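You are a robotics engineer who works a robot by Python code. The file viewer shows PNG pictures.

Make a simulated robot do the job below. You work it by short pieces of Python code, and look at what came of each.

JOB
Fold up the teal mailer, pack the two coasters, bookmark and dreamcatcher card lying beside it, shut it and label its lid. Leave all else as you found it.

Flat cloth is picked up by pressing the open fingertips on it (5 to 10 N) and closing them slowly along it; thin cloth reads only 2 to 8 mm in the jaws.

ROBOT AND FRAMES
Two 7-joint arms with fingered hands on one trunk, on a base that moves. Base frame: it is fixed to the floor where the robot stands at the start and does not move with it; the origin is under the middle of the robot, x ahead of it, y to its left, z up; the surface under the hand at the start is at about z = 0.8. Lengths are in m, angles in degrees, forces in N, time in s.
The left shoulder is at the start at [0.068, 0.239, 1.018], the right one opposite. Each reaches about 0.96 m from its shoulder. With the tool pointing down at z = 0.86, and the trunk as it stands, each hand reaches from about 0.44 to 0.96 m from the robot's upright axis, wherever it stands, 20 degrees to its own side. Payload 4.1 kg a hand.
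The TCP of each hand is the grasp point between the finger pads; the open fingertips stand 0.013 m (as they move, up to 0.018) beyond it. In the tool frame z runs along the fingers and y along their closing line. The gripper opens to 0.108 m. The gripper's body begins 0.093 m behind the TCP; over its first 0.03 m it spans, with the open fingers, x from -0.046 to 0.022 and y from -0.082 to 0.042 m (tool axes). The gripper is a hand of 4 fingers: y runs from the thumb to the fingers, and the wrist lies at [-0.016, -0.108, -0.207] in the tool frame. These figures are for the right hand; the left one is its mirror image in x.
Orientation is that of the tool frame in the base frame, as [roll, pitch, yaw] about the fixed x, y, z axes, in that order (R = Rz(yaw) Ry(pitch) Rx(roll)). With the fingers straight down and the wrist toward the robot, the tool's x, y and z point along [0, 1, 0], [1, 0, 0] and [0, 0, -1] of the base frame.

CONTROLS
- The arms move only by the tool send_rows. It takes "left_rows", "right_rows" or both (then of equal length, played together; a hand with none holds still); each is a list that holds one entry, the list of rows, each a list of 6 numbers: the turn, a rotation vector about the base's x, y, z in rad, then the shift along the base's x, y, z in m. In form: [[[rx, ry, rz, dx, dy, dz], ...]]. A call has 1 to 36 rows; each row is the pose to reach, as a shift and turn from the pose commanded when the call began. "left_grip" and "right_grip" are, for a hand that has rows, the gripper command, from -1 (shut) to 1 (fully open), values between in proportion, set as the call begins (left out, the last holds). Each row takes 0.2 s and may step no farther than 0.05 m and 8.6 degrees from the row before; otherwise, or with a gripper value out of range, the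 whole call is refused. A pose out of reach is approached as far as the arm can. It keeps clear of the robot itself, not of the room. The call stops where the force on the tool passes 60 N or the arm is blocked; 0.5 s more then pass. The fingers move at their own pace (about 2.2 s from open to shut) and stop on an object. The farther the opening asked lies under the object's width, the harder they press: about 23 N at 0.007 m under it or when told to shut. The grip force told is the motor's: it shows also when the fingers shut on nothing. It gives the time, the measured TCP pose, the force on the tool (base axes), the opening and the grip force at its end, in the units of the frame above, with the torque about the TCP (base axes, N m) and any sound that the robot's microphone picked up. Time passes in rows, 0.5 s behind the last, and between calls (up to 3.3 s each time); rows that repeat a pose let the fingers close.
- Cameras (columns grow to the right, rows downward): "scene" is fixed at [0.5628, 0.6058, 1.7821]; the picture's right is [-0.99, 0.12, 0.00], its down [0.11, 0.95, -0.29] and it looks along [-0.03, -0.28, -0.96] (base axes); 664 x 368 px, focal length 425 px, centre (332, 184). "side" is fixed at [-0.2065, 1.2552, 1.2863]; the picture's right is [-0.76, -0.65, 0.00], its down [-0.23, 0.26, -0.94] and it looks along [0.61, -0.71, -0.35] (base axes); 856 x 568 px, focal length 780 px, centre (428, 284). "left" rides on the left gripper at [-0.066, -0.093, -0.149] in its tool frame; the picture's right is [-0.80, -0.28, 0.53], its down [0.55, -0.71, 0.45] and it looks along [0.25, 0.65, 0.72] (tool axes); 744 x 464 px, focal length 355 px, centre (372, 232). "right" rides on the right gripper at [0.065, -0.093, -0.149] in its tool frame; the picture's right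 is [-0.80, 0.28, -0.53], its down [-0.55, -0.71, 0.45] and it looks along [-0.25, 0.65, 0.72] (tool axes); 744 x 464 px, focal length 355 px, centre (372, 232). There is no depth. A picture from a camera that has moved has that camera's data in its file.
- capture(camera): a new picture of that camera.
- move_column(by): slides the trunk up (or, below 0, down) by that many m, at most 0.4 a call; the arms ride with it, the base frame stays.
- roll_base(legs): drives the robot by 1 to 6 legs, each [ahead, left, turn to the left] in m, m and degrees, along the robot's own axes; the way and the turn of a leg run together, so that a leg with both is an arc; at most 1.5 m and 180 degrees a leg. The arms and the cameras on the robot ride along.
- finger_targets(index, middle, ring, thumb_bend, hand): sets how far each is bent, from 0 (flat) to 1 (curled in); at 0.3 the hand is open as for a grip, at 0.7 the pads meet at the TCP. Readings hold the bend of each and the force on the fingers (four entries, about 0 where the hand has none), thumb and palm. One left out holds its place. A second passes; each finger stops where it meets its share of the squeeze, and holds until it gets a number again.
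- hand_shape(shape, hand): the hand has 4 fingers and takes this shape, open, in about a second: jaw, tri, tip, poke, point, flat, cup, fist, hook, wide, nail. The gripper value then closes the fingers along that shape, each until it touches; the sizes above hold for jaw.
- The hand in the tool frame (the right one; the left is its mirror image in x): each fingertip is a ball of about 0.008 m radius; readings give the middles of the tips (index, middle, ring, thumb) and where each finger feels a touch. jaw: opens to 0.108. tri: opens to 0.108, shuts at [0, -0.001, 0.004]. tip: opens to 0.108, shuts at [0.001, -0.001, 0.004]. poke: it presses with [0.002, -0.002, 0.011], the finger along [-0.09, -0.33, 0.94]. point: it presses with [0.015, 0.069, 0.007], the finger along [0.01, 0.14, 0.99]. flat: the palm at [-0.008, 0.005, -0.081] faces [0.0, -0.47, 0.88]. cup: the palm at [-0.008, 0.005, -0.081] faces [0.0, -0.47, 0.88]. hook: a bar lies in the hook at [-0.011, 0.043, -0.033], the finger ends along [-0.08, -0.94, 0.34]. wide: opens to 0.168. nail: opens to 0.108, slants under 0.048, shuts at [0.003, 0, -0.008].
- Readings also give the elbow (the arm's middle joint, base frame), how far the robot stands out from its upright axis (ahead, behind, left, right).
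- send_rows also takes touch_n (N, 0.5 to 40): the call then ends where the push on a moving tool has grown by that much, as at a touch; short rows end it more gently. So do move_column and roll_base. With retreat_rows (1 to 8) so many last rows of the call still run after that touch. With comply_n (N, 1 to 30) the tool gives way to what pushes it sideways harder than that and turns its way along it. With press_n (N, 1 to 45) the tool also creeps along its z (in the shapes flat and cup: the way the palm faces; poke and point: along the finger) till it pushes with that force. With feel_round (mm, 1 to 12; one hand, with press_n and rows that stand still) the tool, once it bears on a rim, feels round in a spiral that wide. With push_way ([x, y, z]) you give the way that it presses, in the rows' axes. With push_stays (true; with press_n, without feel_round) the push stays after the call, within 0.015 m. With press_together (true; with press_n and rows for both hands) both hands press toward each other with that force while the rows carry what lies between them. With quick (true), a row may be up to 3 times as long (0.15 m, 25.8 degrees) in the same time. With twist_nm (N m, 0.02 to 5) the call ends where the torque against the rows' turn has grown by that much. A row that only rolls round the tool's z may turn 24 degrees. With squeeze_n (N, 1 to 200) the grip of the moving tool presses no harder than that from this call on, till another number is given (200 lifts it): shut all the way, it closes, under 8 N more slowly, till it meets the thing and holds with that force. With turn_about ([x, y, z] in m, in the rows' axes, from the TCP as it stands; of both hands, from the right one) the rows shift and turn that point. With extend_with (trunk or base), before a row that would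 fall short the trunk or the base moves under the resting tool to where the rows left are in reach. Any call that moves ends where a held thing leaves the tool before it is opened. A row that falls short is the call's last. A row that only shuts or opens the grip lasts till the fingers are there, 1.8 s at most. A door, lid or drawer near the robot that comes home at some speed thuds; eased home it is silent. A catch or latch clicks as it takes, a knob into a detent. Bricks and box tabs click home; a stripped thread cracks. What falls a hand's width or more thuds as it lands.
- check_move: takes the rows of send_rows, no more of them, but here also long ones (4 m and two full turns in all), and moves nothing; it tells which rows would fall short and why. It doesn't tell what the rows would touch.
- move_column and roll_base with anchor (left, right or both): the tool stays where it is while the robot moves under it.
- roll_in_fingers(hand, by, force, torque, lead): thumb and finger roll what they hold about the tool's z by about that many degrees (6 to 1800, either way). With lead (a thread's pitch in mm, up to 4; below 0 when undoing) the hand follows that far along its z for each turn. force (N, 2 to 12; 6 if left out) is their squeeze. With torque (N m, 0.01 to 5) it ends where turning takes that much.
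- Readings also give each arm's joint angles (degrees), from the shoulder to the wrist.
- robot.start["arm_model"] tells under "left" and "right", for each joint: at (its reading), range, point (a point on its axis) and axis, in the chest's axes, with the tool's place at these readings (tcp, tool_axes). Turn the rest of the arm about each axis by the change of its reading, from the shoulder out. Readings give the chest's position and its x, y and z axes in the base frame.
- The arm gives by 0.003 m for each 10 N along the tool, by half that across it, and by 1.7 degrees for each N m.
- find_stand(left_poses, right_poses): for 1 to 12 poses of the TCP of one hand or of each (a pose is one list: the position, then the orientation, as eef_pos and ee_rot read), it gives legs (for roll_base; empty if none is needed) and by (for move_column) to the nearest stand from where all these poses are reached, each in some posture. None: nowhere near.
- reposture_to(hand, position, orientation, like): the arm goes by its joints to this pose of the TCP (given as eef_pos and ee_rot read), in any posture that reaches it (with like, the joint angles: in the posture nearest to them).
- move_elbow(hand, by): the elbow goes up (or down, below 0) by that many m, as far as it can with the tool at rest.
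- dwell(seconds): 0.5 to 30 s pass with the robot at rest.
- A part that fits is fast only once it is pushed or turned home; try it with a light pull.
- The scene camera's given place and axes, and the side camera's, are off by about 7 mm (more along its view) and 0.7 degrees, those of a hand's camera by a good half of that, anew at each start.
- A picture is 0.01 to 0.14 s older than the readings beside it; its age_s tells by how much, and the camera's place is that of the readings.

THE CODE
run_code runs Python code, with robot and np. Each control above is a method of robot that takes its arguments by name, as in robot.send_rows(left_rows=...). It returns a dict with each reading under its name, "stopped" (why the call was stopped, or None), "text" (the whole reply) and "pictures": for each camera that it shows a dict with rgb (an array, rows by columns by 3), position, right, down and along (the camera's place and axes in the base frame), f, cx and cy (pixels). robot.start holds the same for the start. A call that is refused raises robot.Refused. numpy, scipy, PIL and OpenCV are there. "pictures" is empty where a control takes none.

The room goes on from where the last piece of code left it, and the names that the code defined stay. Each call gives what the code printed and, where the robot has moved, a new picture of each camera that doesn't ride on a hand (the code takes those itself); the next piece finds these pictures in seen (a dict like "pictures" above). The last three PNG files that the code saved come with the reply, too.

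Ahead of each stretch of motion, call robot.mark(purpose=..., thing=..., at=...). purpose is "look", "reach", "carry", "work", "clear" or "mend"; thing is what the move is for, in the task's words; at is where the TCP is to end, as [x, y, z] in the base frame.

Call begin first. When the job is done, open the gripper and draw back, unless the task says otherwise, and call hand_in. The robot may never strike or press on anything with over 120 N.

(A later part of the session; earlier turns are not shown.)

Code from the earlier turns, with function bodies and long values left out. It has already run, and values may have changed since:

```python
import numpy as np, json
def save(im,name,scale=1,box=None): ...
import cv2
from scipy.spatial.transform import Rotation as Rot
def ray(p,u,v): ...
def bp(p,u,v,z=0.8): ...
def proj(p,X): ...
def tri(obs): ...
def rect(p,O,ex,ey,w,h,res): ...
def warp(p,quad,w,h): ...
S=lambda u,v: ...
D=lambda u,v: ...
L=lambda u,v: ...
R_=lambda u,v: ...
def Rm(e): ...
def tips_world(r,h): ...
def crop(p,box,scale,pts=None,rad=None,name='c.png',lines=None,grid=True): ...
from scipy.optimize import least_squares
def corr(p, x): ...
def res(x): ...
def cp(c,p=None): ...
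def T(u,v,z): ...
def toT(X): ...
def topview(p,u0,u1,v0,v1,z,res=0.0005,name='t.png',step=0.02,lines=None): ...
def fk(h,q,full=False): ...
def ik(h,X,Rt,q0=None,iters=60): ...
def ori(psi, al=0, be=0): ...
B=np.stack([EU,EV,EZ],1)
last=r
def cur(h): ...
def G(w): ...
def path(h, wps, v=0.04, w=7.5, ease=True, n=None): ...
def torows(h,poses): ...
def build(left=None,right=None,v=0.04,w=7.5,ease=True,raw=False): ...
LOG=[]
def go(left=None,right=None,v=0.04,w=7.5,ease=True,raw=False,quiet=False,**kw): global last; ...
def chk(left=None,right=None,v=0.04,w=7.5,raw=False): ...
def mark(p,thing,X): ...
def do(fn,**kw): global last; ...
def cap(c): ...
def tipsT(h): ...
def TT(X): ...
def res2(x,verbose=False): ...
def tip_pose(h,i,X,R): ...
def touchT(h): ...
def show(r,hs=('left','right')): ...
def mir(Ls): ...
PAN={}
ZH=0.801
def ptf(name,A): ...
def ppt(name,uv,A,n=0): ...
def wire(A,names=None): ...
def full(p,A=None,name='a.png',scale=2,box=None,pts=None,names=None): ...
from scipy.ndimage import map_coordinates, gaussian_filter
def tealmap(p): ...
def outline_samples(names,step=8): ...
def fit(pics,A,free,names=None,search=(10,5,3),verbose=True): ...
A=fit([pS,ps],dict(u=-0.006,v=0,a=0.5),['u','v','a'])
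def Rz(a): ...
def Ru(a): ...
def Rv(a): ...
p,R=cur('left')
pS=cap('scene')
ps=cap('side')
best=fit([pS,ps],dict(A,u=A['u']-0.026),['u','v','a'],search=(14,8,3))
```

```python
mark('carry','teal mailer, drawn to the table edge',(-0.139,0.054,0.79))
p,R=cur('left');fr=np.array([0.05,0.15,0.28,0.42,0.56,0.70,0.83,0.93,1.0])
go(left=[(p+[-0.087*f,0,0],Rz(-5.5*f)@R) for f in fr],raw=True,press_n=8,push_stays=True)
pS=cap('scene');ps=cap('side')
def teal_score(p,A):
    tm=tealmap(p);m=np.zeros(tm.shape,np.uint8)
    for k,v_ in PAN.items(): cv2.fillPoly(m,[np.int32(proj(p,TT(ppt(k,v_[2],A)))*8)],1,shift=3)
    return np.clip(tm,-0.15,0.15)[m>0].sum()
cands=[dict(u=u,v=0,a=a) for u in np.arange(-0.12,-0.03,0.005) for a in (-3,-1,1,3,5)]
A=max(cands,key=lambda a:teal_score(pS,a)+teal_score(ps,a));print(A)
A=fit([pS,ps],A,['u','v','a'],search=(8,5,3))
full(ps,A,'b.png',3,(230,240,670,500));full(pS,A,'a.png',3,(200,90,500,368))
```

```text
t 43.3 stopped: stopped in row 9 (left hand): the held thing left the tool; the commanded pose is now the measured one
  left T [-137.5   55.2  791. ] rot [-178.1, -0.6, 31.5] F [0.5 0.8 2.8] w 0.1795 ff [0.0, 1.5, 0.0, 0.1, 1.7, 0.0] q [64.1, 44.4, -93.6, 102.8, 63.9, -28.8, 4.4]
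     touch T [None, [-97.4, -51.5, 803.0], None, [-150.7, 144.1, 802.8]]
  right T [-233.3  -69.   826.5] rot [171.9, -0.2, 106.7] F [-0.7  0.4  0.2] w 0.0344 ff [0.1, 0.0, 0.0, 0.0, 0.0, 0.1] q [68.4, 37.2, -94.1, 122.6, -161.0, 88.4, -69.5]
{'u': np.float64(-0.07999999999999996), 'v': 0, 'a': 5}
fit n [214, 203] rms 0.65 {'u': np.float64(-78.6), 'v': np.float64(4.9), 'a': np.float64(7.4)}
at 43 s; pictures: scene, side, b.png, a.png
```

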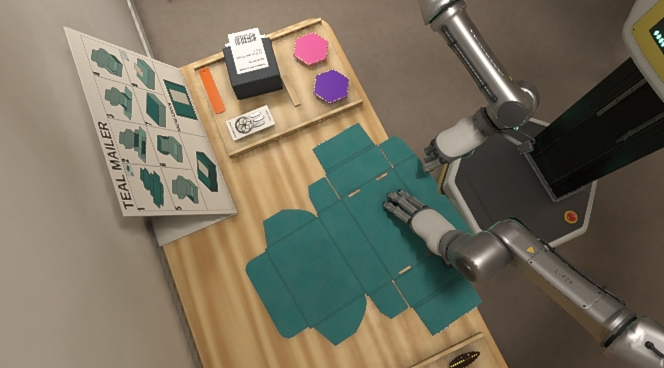

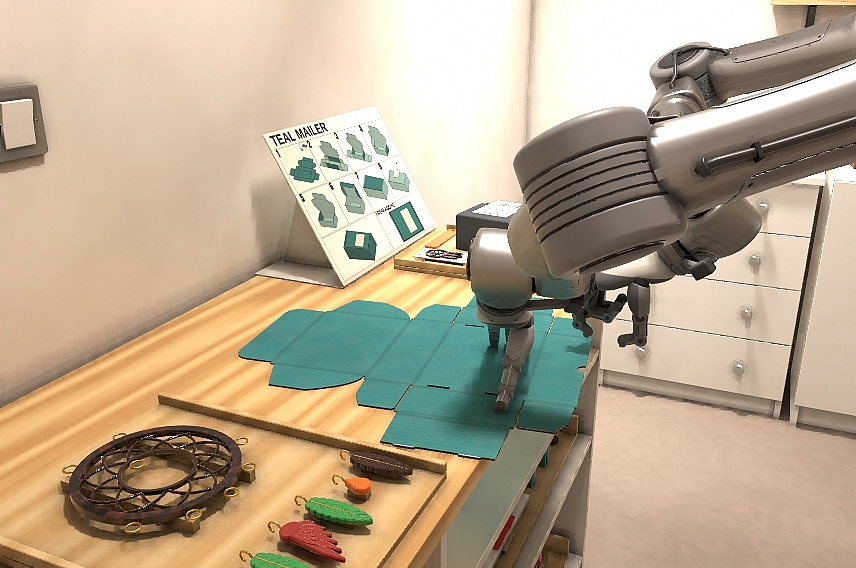

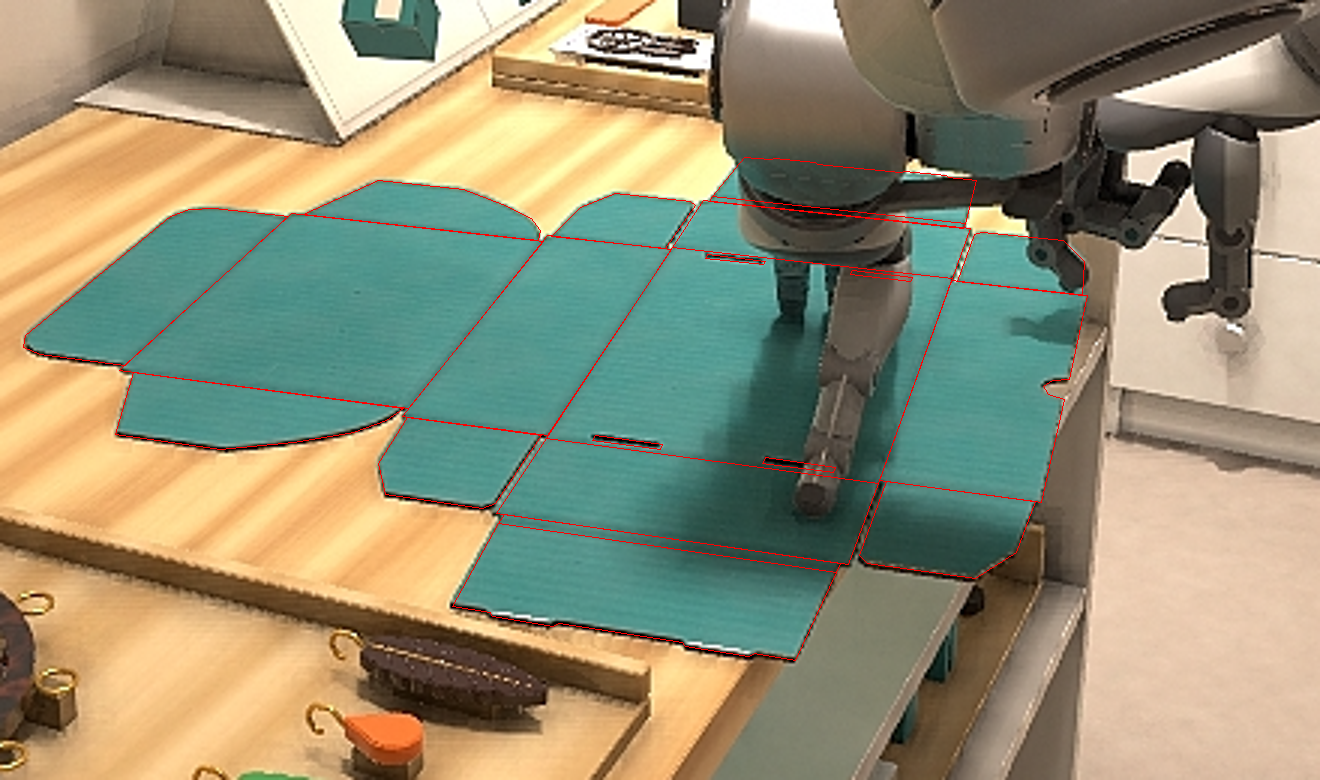

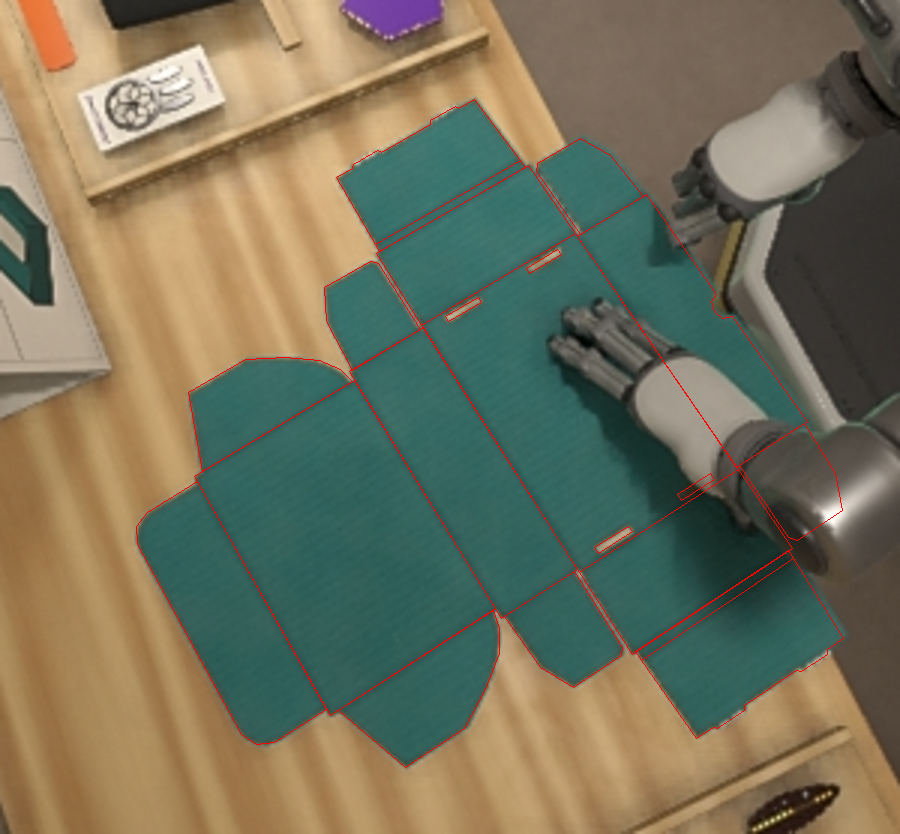

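```python
def bpt(u,v,z): return Rz(A['a'])@np.array([u,v,0.])+[A['u'],A['v'],z]
def bori(psi,al=0,be=0): return Rz(A['a'])@ori(psi,al,be)
TH={'right':np.array([-0.0009,-0.0261,-0.009]),'left':np.array([0.0009,-0.0261,-0.009])}
IX={'right':np.array([0.0007,0.025,-0.0066]),'left':np.array([-0.0007,0.025,-0.0066])}
def thumb(h,X,R): return (np.asarray(X,float)-R@TH[h],R)
def index(h,X,R): return (np.asarray(X,float)-R@IX[h],R)
wl=[(cur('left')[0]+[0.005,0,0.025],None),(bpt(0.02,0.04,0.832),bori(-70))]
wr=[thumb('right',bpt(-0.175,-0.07,0.81),bori(0,28)),thumb('right',bpt(-0.162,-0.07,0.788),bori(0,35))]
chk(left=wl,right=wr,v=0.02)
def farc(th,al): 
    t=np.radians(th);return thumb('right',bpt(-0.074-0.056*np.cos(t)-0.0085*np.sin(t),-0.07,0.801+0.056*np.sin(t)-0.0085*np.cos(t)),bori(0,al))
chk(right=wr+[farc(-4,35)]+[farc(t,35-20*t/115) for t in range(10,121,15)],v=0.03)
```

```text
rows [7, 7]
right hand would fall short: row 7 (row 7: joint 3, 5 at its end (1 is at the shoulder); short by 0.007 m and 2.0 degrees; another posture of the arm reaches the last pose; with extend_with the robot looks for a place from which the rows are in reach)
left fingertips at the last pose, as now bent (base frame): [[0.454, 0.396, 0.855], [0.477, 0.404, 0.852], [0.487, 0.428, 0.853], [0.334, 0.549, 0.846]]
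right fingertips at the last pose, as now bent (base frame): [[0.307, 0.324, 0.815], [0.267, 0.294, 0.835], [0.266, 0.275, 0.84], [0.269, 0.304, 0.788]]
rows [11]
right hand would fall short: row 5, 6 (row 5: joint 3, 5 at its end (1 is at the shoulder); short by 0.01 m and 2.0 degrees; another posture of the arm reaches the last pose; with extend_with the robot looks for a place from which the rows are in reach)
right fingertips at the last pose, as now bent (base frame): [[0.408, 0.369, 0.866], [0.377, 0.343, 0.901], [0.378, 0.325, 0.909], [0.364, 0.347, 0.855]]
at 43 s; pictures: scene, side
```

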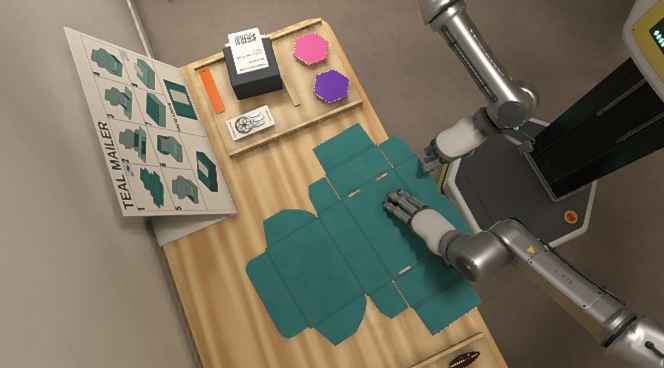

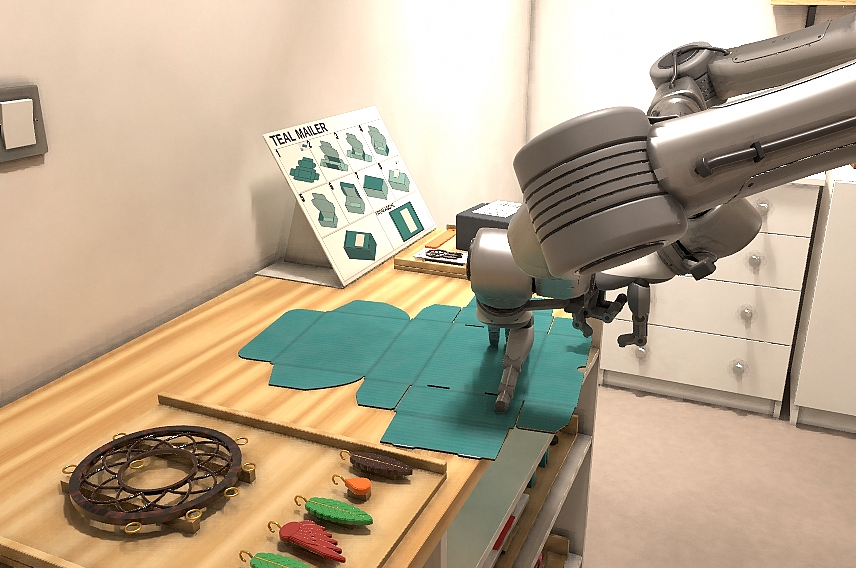

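```python
def chestT(): 
    C=np.array(last['chest axes']).T;return np.array(last['chest position']),C
def ikT(h,pose,q0):
    c,C=chestT();return ik(h,C.T@(TT(pose[0])-c),C.T@B@pose[1],q0)
def fkT(h,q):
    c,C=chestT();X,R,pj,ax=fk(h,q,True);return toT(c+C@X),B.T@C@R,toT(c+pj@C.T)
tgt=thumb('right',bpt(-0.19,-0.07,0.83),bori(0,30))
q,e,m,el=ikT('right',tgt,[68,37,-94,122,19,-88,111]);print(q.round(0),e,m)
q0=np.array(last['right_joint angles'])
for s in np.linspace(0,1,7):
    X,R,pj=fkT('right',q0+(q-q0)*s);print((X*1000).round(0),(pj[3]*1000).round(0),(pj[5]*1000).round(0))
for pose in [farc(-4,35),farc(60,25),farc(120,15),thumb('right',(-0.2,-0.2,0.788),ori(0,35)),((-0.11,-0.05,0.805),ori(70))]:
    qq,e,m,el=ikT('right',pose,q);print(qq.round(0),round(e,4),round(m))
```

```text
[  8.  32. -64. 119. -43. -66.  76.] 3.192178439147559e-16 24.807168867602627
[-234.  -68.  828.] [-282. -375. 1161.] [-371.  -85. 1017.]
[-383.   33.  808.] [-311. -388. 1102.] [-405.  -80. 1012.]
[-462.  120.  893.] [-349. -399. 1049.] [-425.  -77. 1013.]
[-426.  155.  995.] [-396. -408. 1003.] [-433.  -78. 1015.]
[-322.  120. 1027.] [-451. -415.  965.] [-431.  -87. 1009.]
[-234.   30.  962.] [-511. -419.  936.] [-425. -103.  991.]
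[-231.  -85.  835.] [-576. -421.  917.] [-425. -126.  960.]
[  5.  24. -53. 103. -51. -49.  79.] 0.0 41
[ 13.  24. -52. 114. -27. -65.  61.] 0.0 30
[ 27.  26. -54. 108.  -7. -72.  61.] 0.0 36
[ -1.  33. -45. 107. -51. -46.  84.] 0.0 37
[ 56.  42. -78.  99.  64. -38.   0.] 0.0 45
at 43 s; pictures: none, as the robot has not moved
```

```python
def eul(R): return [float(a) for a in Rot.from_matrix(B@R).as_euler('xyz',degrees=True)]
mark('reach','teal mailer base, held down',bpt(0.02,0.04,0.805))
go(left=wl,v=0.025)
do('hand_shape',shape='nail',hand='left')
go(left=[(bpt(0.02,0.04,0.8075),bori(-70))],v=0.005,left_grip=G(0.036))
print(last['left_fingertips'])
p,R=cur('left');go(left=[(p,R)]*5,raw=True,press_n=12,push_stays=True)
mark('reach','teal mailer front wall',tgt[0])
try:
    do('reposture_to',hand='right',position=[float(a) for a in TT(tgt[0])],orientation=eul(tgt[1]),like=[45,35,-85,122,-10,-82,100])
except robot.Refused as e: print('refused',e)
print(toT(last['right_elbow']))
```

```text
t 44.3 stopped: stopped in row 3 (left hand): the held thing left the tool; the commanded pose is now the measured one
  left T [-135.6   54.8  804. ] rot [-178.4, -0.5, 31.9] F [ 1.1 -0.4 -0.6] w 0.1788 ff [0.0, 0.1, 0.1, 0.0, 0.0, 0.0] q [64.8, 45.4, -92.9, 103.9, 64.6, -29.3, 4.7]
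  right T [-233.   -68.9  826.4] rot [171.9, -0.2, 106.7] F [ 0.5  0.  -0.5] w 0.0344 ff [0.0, 0.0, 0.1, 0.0, 0.1, 0.0] q [68.4, 37.2, -94.1, 122.7, -161.1, 88.5, -69.5]
t 45.2 stopped: None
  left T [-135.3   53.   808.2] rot [-179.4, -0.7, 31.7] F [-2.2 -2.2 11.6] w 0.108 ff [7.7, 0.0, 0.0, 0.0, 3.5, 0.1] q [64.8, 45.6, -92.6, 104.3, 64.7, -28.6, 4.4]
     touch T [[-118.6, -16.3, 804.0], None, None, [-145.5, 121.2, 803.3]]
  right T [-233.   -67.9  825.4] rot [171.9, -0.2, 106.7] F [-0.8 -0.7  0.2] w 0.0344 ff [0.0, 0.0, 0.1, 0.1, 0.0, 0.0] q [68.4, 37.2, -94.1, 122.5, -161.0, 88.3, -69.5]
t 48.7 stopped: None
  left T [-63.7  48.3 804.2] rot [-179.3, 0.3, 44.1] F [-1.7  0.9  5. ] w 0.0364 ff [5.7, 0.0, 0.0, 0.1, 0.0, 0.0] q [64.8, 40.3, -89.0, 92.0, 65.9, -29.9, 10.5]
     touch T [[-57.4, 25.3, 802.8], None, None, None]
  right T [-232.8  -67.9  825.6] rot [171.9, -0.2, 106.7] F [0.1 0.1 0.5] w 0.0344 ff [0.1, 0.0, 0.1, 0.1, 0.0, 0.0] q [68.4, 37.2, -94.1, 122.6, -161.0, 88.4, -69.5]
[[-0.0009, 0.0255, -0.0081], [0.0089, -0.0043, -0.0507], [0.0276, -0.0086, -0.0604], [0.0013, -0.0275, -0.009]]
t 49.8 stopped: None
  left T [-63.6  49.3 803. ] rot [-179.7, 0.4, 44.0] F [-3.1  0.  13.4] w 0.0353 ff [12.8, 0.0, 0.0, 0.1, 0.3, 0.0] q [64.5, 40.2, -88.9, 91.7, 66.0, -29.4, 10.2]
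     touch T [[-58.1, 28.0, 801.8], None, None, [-77.4, 68.1, 801.7]]
  right T [-233.2  -68.   825.7] rot [171.8, -0.2, 106.7] F [-0.4 -0.8  0.4] w 0.0344 ff [0.1, 0.0, 0.0, 0.1, 0.0, 0.0] q [68.4, 37.2, -94.1, 122.5, -161.0, 88.3, -69.6]
  >> left_still pressing with: 12
t 53.9 stopped: None
  left T [-63.6  47.8 803.4] rot [-179.7, 0.2, 44.0] F [-2.3  2.9 12.1] w 0.036 ff [12.0, 0.1, 0.1, 0.0, 0.0, 0.1] q [64.5, 40.3, -88.9, 91.8, 65.9, -29.5, 10.3]
     touch T [[-56.4, 24.1, 801.8], None, None, None]
  right T [-231.8  -85.9  836.2] rot [150.1, -0.3, 114.4] F [ 0.6  0.7 -0.6] w 0.0342 ff [0.0, 0.0, 0.1, 0.1, 0.0, 0.0] q [36.1, 42.9, -95.4, 121.1, -36.4, -83.6, 104.3]
  >> left_still pressing with: 12
[-0.42895524 -0.45812051  1.0208    ]
at 54 s; pictures: scene, side
```

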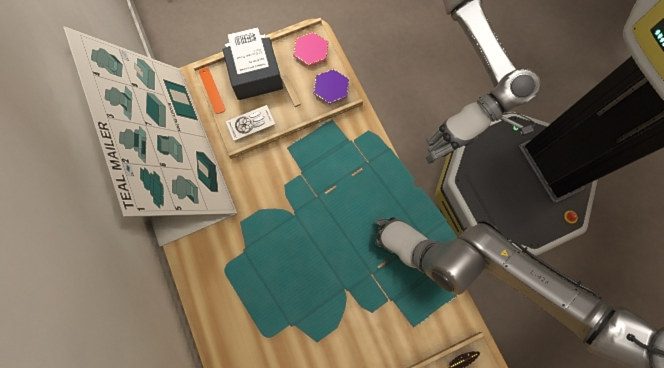

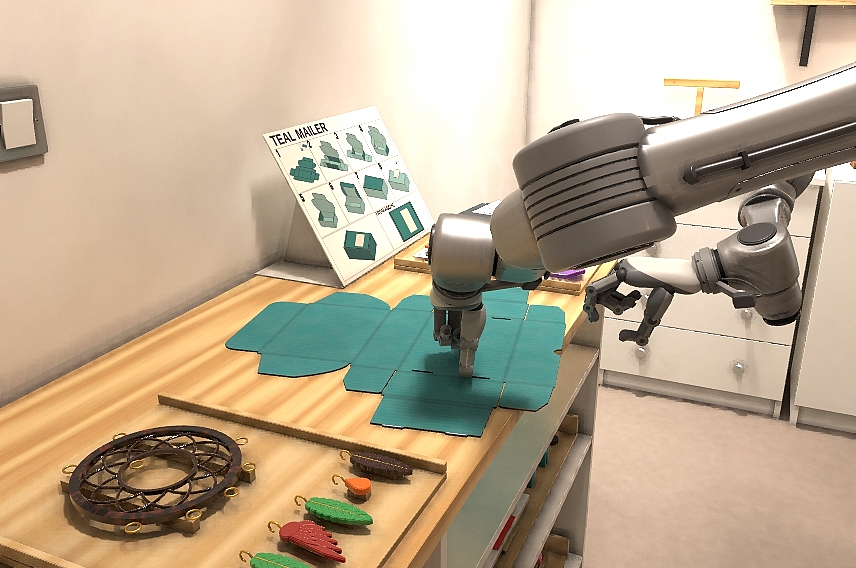

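```python
class Stop(Exception): pass
def go(left=None,right=None,v=0.04,w=7.5,ease=True,raw=False,quiet=False,ok=False,**kw):
    global last
    a=build(left,right,v,w,ease,raw)
    last=robot.send_rows(**a,**kw);LOG.append(last)
    if not quiet or last['stopped']: show(last)
    if last['stopped'] and not ok and 'as much as was asked' not in last['stopped']: raise Stop(last['stopped'])
    return last
pS=cap('scene');ps=cap('side')
cands=[dict(u=u,v=v,a=a) for u in np.arange(-0.07,-0.01,0.006) for a in (7,10,13,16,19) for v in (-0.012,-0.004,0.004,0.012)]
A=max(cands,key=lambda a:teal_score(pS,a)+teal_score(ps,a));print(A)
A=fit([pS,ps],A,['u','v','a'],search=(8,5,3))
topview(pS,-0.26,0.40,-0.36,0.36,0.8015,0.0006,'a.png',0.05,wire(A)+[TT([(-0.165,-0.4,0.8),(-0.165,0.4,0.8)])])
```

```text
{'u': np.float64(-0.03999999999999998), 'v': -0.012, 'a': 7}
fit n [225, 221] rms 0.73 {'u': np.float64(-35.2), 'v': np.float64(-29.1), 'a': np.float64(10.3)}
at 54 s; pictures: a.png
```

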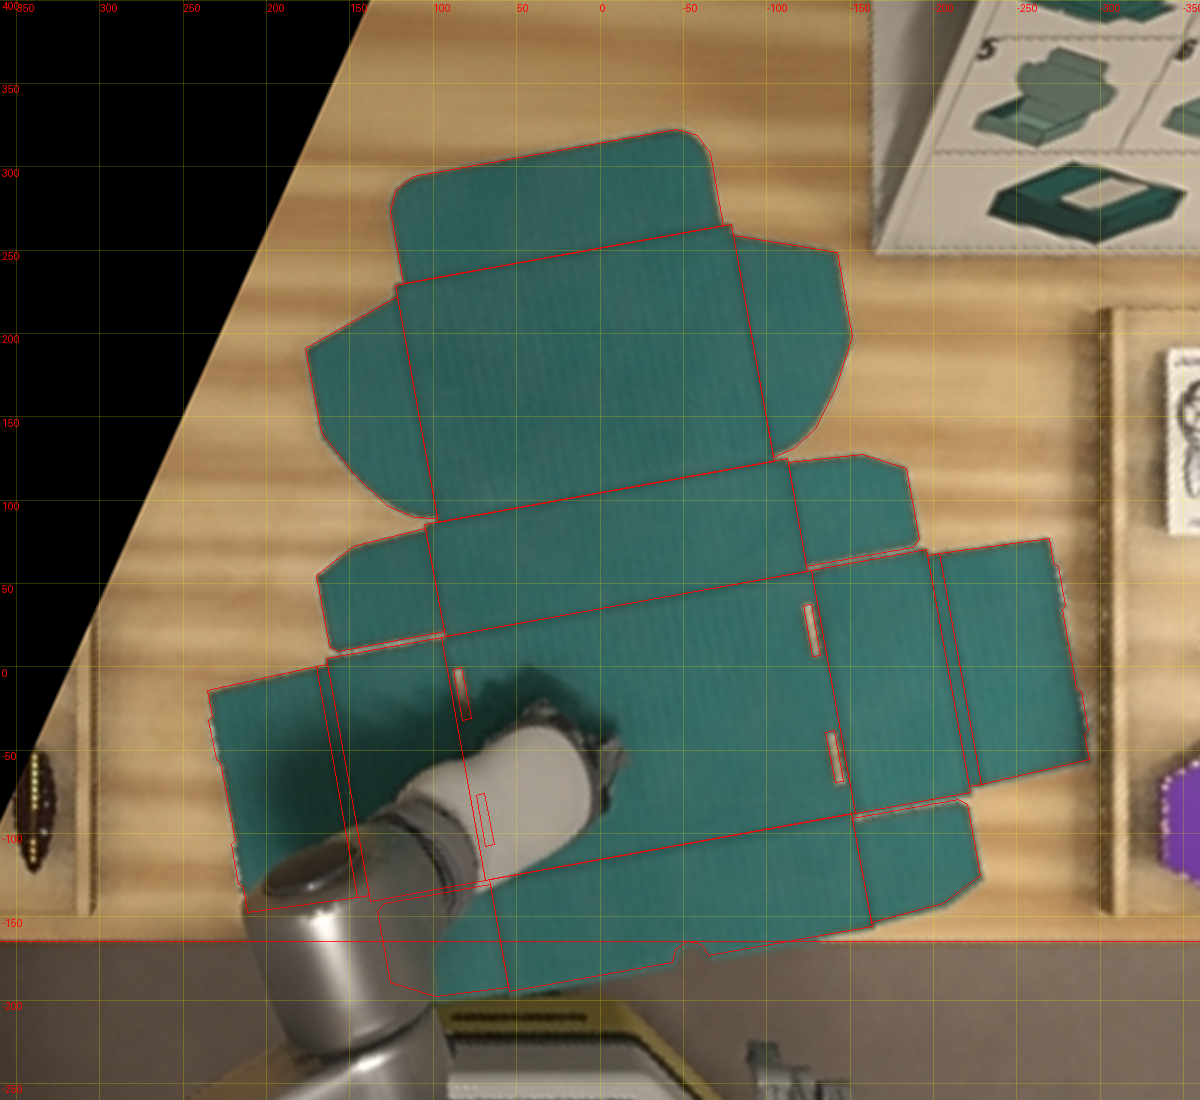

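```python
def farc(th,al,vb,rho=0.057,off=0.008,psi=0): 
    t=np.radians(th);return thumb('right',bpt(-0.074-rho*np.cos(t)-off*np.sin(t),vb,0.801+rho*np.sin(t)-off*np.cos(t)),bori(psi,al))
pl0=cur('left')[0]
wl=[(pl0+[0.004,0,0.012],None),(bpt(0.036,0.068,0.814),bori(-76,2)),(bpt(0.04,0.068,0.8065),bori(-76,2))]
wr=[thumb('right',bpt(-0.18,0.06,0.808),bori(0,34)),thumb('right',bpt(-0.16,0.085,0.788),bori(0,35))]
chk(left=wl,right=wr,v=0.025)
mark('reach','teal mailer front wall',wr[-1][0])
go(left=wl,right=wr,v=0.025)
mark('work','teal mailer base, held down',wl[-1][0])
p,R=cur('left');go(left=[(p,R)]*5,raw=True,press_n=12,push_stays=True)
pS=cap('scene');ps=cap('side');pr=cap('right')
A=fit([pS,ps],A,['u','v','a'],search=(8,5,3))
full(pr,A,'a.png');full(ps,A,'b.png',4,(380,250,700,450),TT(tipsT('right')))
```

```text
rows [7, 7]
every row is in reach
left fingertips at the last pose, as now bent (base frame): [[0.46, 0.473, 0.81], [0.447, 0.503, 0.853], [0.458, 0.518, 0.862], [0.427, 0.514, 0.81]]
right fingertips at the last pose, as now bent (base frame): [[0.295, 0.439, 0.815], [0.257, 0.407, 0.834], [0.257, 0.388, 0.839], [0.258, 0.418, 0.787]]
t 55.7 stopped: None
  left T [ -8.1  44.4 804.5] rot [178.7, -0.1, 41.5] F [ 1.6 -0.5  3.1] w 0.0367 ff [0.6, 0.1, 0.0, 0.0, 2.4, 0.0] q [67.6, 34.9, -86.9, 77.7, 87.5, -29.1, -13.3]
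     touch T [[-2.0, 20.6, 803.7], None, None, [-20.5, 63.4, 804.4]]
  right T [-181.5   33.4  793.3] rot [145.3, 0.4, 116.5] F [ 0.2 -0.6  0.6] w 0.0342 ff [0.0, 0.0, 0.1, 0.1, 0.1, 0.0] q [39.8, 24.5, -95.6, 99.1, -36.9, -80.5, 106.9]
t 57.1 stopped: None
  left T [ -7.7  44.2 804.4] rot [178.7, -0.1, 41.5] F [-2.3  1.  13.7] w 0.0361 ff [3.5, 0.0, 0.1, 0.0, 9.9, 0.1] q [67.5, 34.6, -86.7, 77.0, 87.8, -29.2, -13.7]
     touch T [[-2.9, 21.1, 803.2], None, None, [-21.2, 63.6, 803.8]]
  right T [-182.5   31.9  795.4] rot [145.4, 0.4, 116.8] F [-0.7  0.9  0.9] w 0.0342 ff [0.0, 0.0, 0.1, 0.0, 0.1, 0.0] q [39.8, 24.6, -95.6, 99.1, -36.8, -80.3, 107.0]
  >> left_still pressing with: 12
fit n [216, 204] rms 0.81 {'u': np.float64(-35.2), 'v': np.float64(-28.9), 'a': np.float64(10.2)}
at 57 s; pictures: scene, side, a.png, b.png
```

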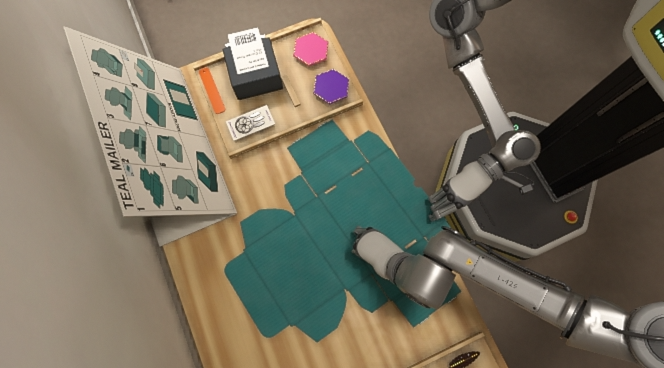

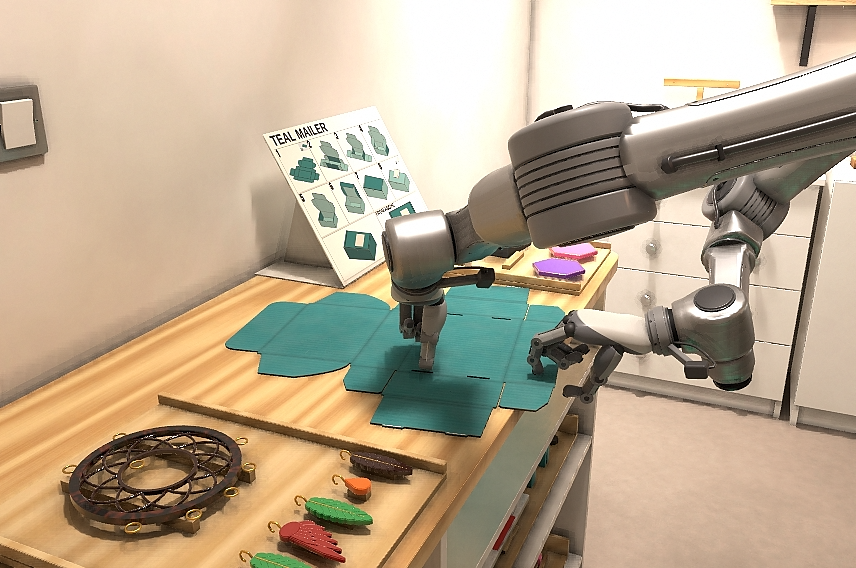

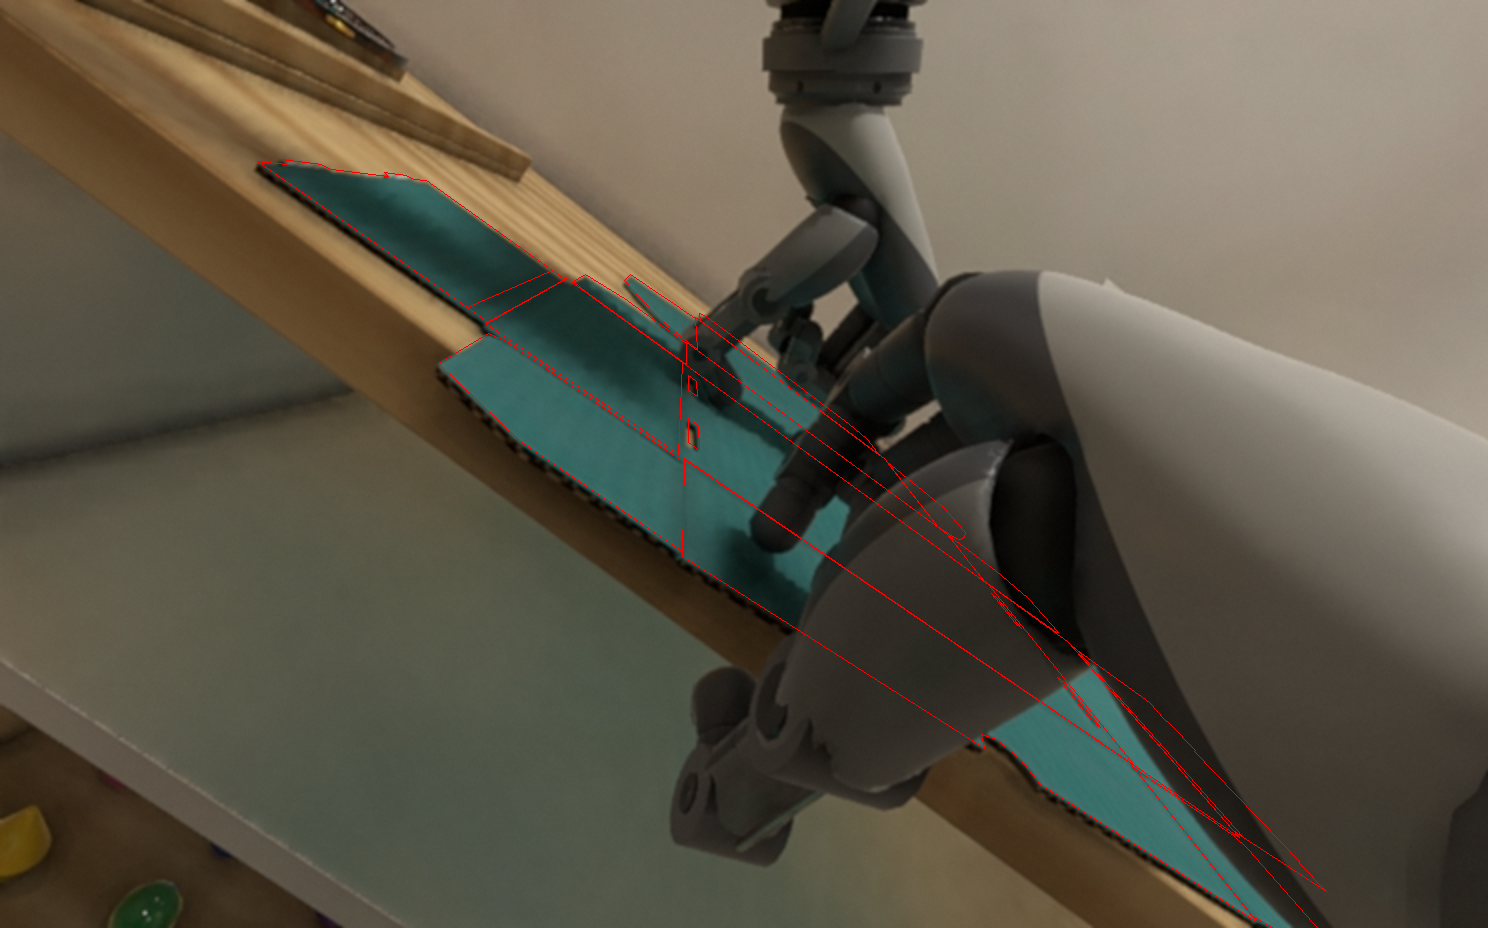

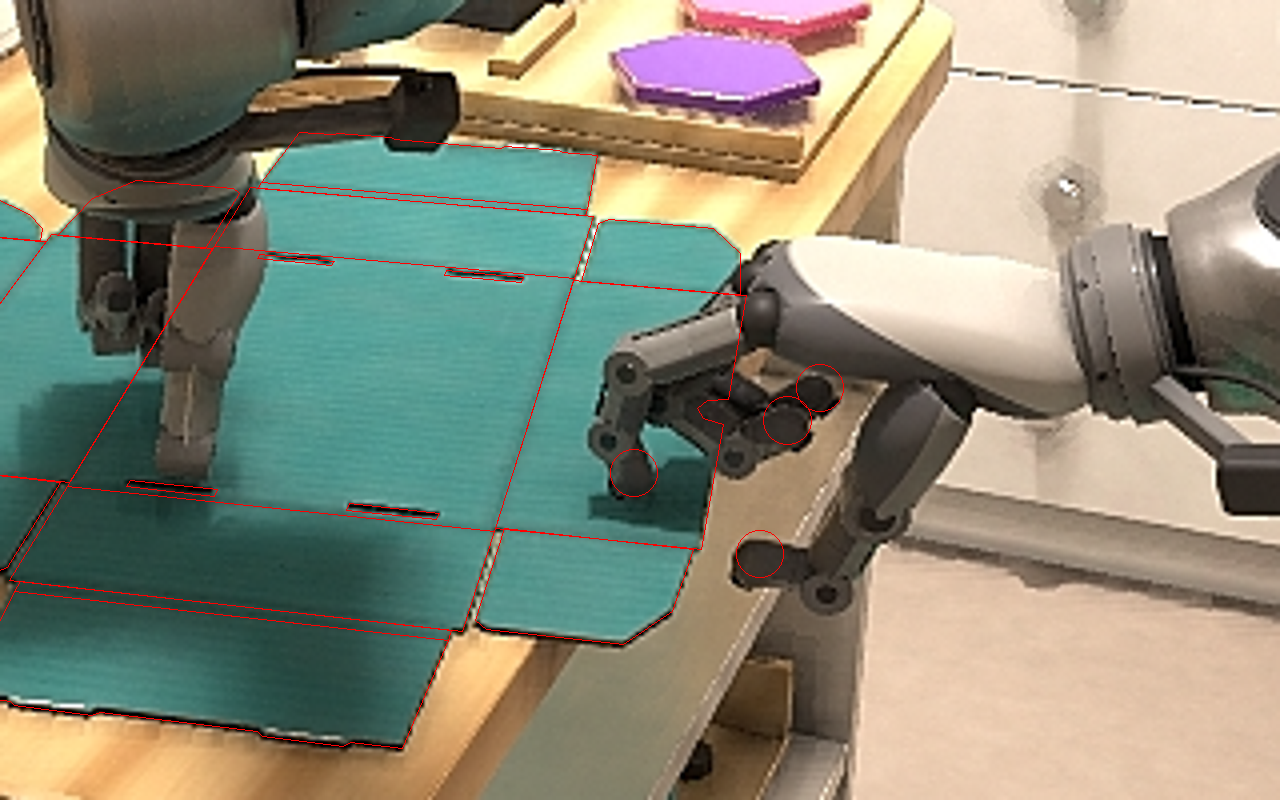

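```python
wr=[farc(-4.5,35,0.085),farc(8,34,0.085),farc(22,32,0.08),farc(38,30,0.06,0.054),farc(54,27,0.03,0.052),farc(70,24,-0.01,0.051),farc(85,21,-0.035,0.052),farc(98,18,-0.04,0.054),farc(110,16,-0.04,0.055)]
mark('work','teal mailer front wall',wr[-1][0])
go(right=wr,v=0.014)
pS=cap('scene');ps=cap('side');pl=cap('left')
A=fit([pS,ps],A,['u','v','a'],[k for k in PAN if k not in('F','eFL','eFR')],search=(8,5,3))
A['F']=110
full(pl,A,'a.png');full(ps,A,'b.png',4,(340,250,660,450),TT(tipsT('right')))
```

```text
t 61.0 stopped: None
  left T [ -3.6  45.5 814.8] rot [178.5, -0.4, 41.5] F [ 6.   0.4 11.2] w 0.0427 ff [6.9, 0.1, 0.0, 0.0, 5.9, 0.1] q [68.2, 35.6, -86.4, 78.5, 87.2, -29.5, -12.5]
     touch T [[1.0, 23.5, 815.5], None, None, [-18.1, 70.4, 812.7]]
  right T [-62.5 -75.5 853.6] rot [163.2, -0.1, 117.4] F [-6.  -4.9 -2.3] w 0.037 ff [0.0, 0.1, 0.1, 0.0, 8.7, 0.1] q [54.0, 42.5, -86.8, 106.1, -0.5, -62.3, 95.3]
     touch T [None, None, None, [-89.8, -79.9, 859.5]]
  >> left_still pressing with: 12
fit n [30, 54] rms 2.16 {'u': np.float64(-42.2), 'v': np.float64(-20.4), 'a': np.float64(8.9)}
at 61 s; pictures: scene, side, a.png, b.png
```

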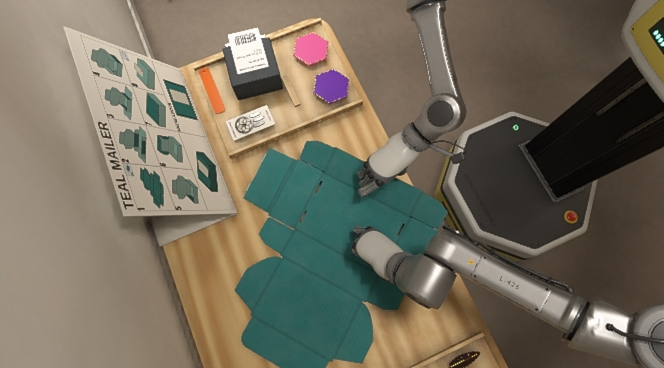

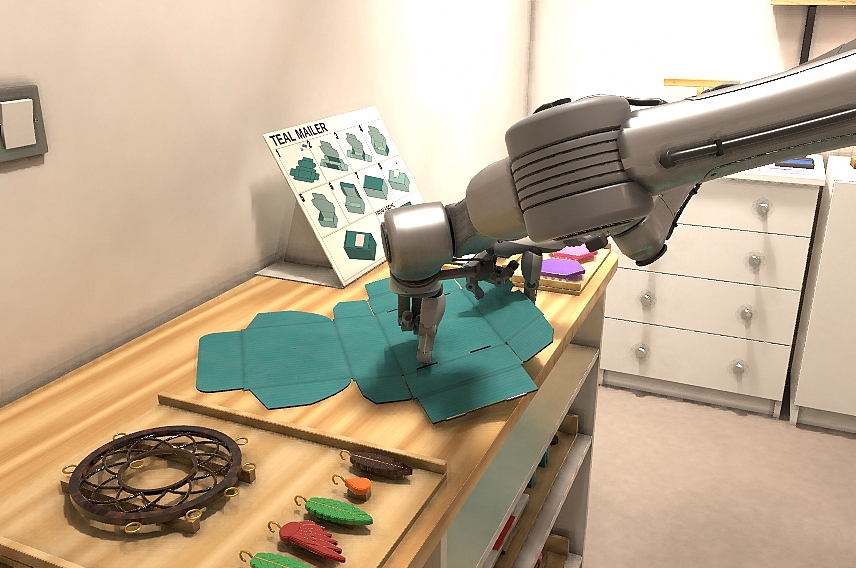

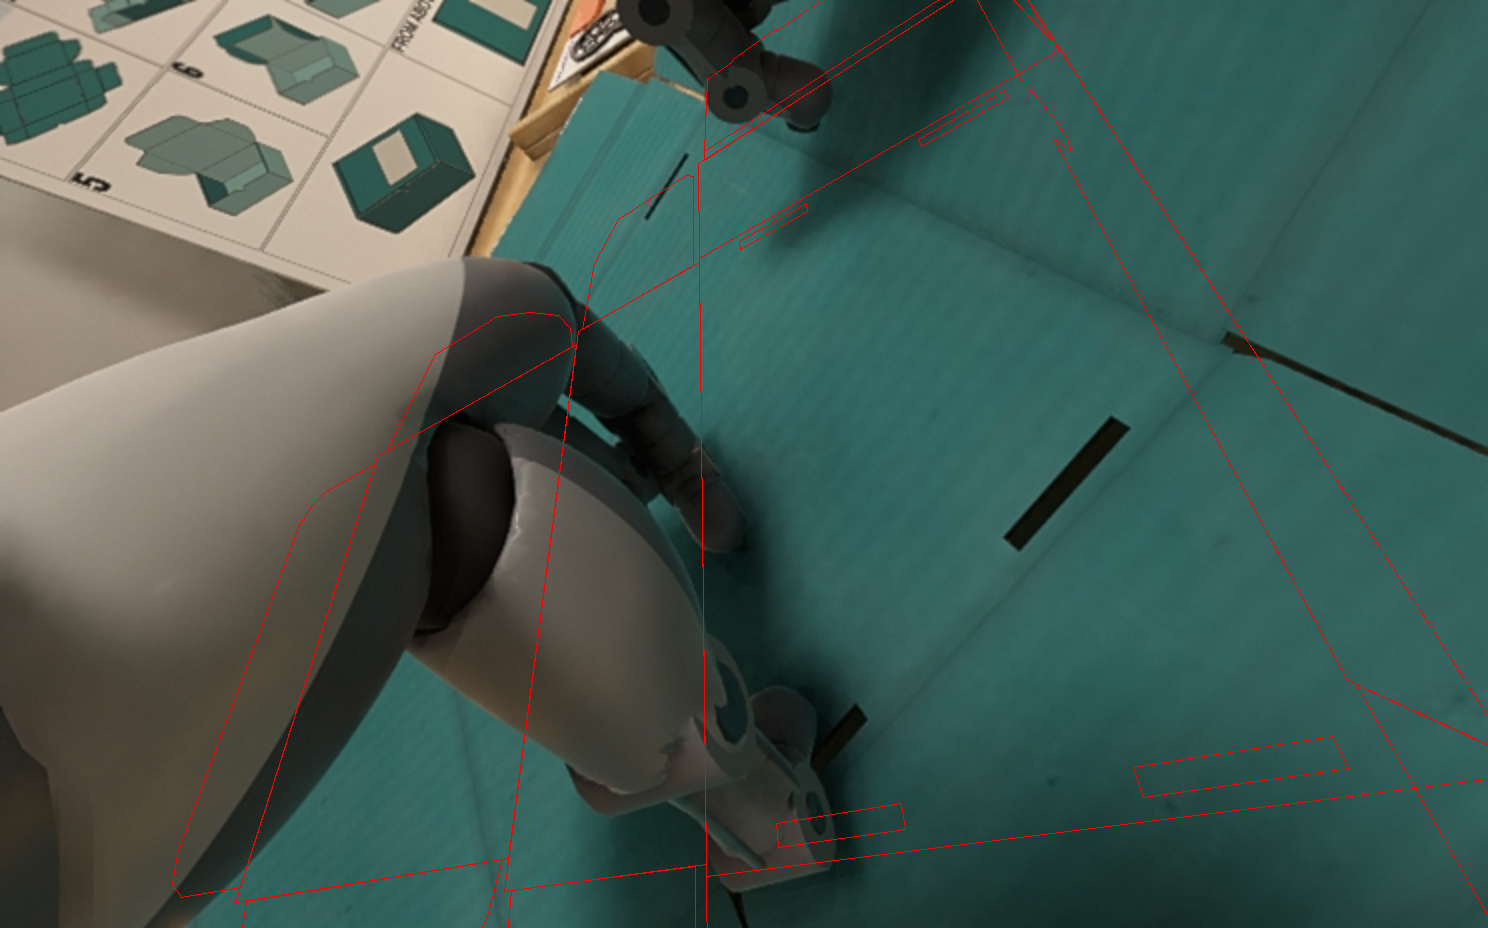

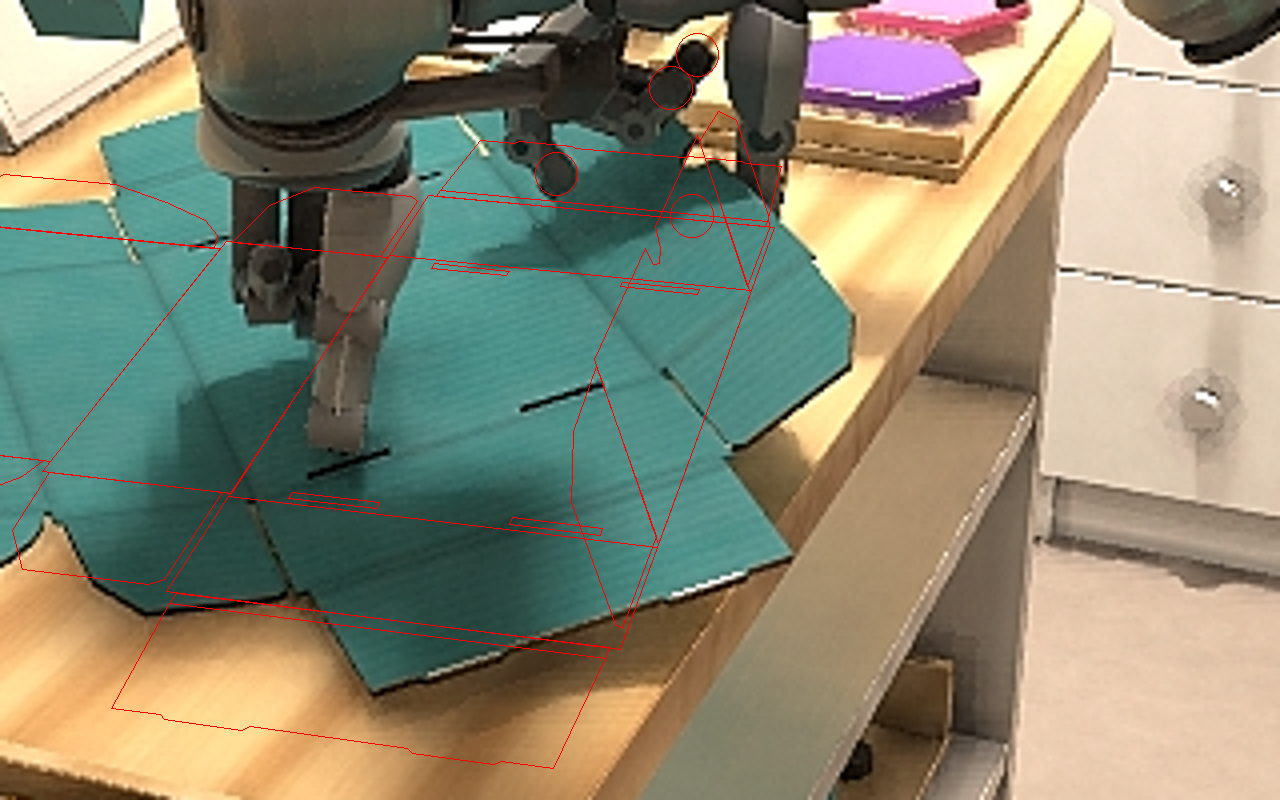

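```python
pr=cap('right')
def ptf(name,A):
    if name=='base':
        R=Rz(A.get('a',0))@Rv(A.get('pitch',0))@Ru(A.get('roll',0));return R,np.array([A.get('u',0),A.get('v',0),ZH+A.get('z',0)])
    par,(p,d),_=PAN[name];R,t=ptf(par,A);p=np.r_[p,0]/1000
    Ri=Rot.from_rotvec(np.r_[d,0]*np.radians(A.get(name,0))).as_matrix()
    return R@Ri,t+R@(p-Ri@p)
def pfit(obs,A,free,prior=0.01):
    sc=np.array([0.001 if f in('u','v','z') else 1 for f in free])
    def mk_(z):
        A2=dict(A);A2.update({f:float(A.get(f,0)+z[i]*sc[i]) for i,f in enumerate(free)});return A2
    def rs(z):
        A2=mk_(z);return np.concatenate([proj(p,TT(ppt(k,uv,A2)))-px for p,k,uv,px in obs]+[z*prior])
    so=least_squares(rs,np.zeros(len(free)),loss='soft_l1');A2=mk_(so.x)
    print({f:round(A2[f]/s,1) for f,s in zip(free,sc)},'res',np.round(so.fun[:2*len(obs)],1));return A2
d=lambda u,v:np.array([340+u/4,250+v/4])
obs=[(ps,'iL',(67.5,256.5),d(373,694)),(ps,'iL',(-67.5,256.5),d(791,556)),(ps,'base',(-75.5,111),d(665,370)),(ps,'base',(75.5,111),d(252,501)),(ps,'base',(75.5,-111),d(136,263)),(ps,'base',(-75.5,-111),d(488,155)),(ps,'eFL',(-124,180),d(853,368)),(ps,'eFL',(-137,155),d(854,318)),(ps,'eKL',(124,180),d(146,612)),(ps,'iR',(67.5,-256.5),d(99,138)),
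(pl,'base',(-38.5,106.5),np.array([1067,483])/2),(pl,'base',(-75.5,111),np.array([1226,338])/2),(pl,'base',(-38.5,-106.5),np.array([667,187])/2),(ps,'dL',(259,162),np.array([269,409]))]
A=pfit(obs,dict(u=0,v=-0.03,a=45,pitch=12,z=0.02,F=20,K=10),['u','v','z','a','pitch','roll','F','K','lid'])
A=fit([pS,ps],A,['u','v','z','a','pitch','roll','F','K','lid'],search=(5,3))
full(pr,A,'a.png');full(ps,A,'b.png',3,(170,230,610,450));topview(pS,-0.26,0.40,-0.36,0.36,0.8015,0.0006,'c.png',0.05)
```

```text
{'u': np.float64(13.8), 'v': np.float64(-30.3), 'z': np.float64(17.0), 'a': np.float64(37.2), 'pitch': np.float64(12.5), 'roll': np.float64(0.3), 'F': np.float64(18.7), 'K': np.float64(10.4), 'lid': np.float64(2.2)} res [ 0.7  1.6  1.1  1.9 -0.3 -0.6 -0.5 -0.8  0.4 -0.5 -0.   0.2  0.5 -0.2
  1.1 -0.5 -0.2  0.1 -0.1  0.1 -2.3  0.4  0.2 -0.4  1.1  0.3 -1.4  0.1]
fit n [188, 188] rms 0.97 {'u': np.float64(13.3), 'v': np.float64(-29.4), 'z': np.float64(16.8), 'a': np.float64(37.3), 'pitch': np.float64(12.2), 'roll': np.float64(0.3), 'F': np.float64(21.5), 'K': np.float64(11.3), 'lid': np.float64(0.7)}
at 61 s; pictures: a.png, b.png, c.png
```

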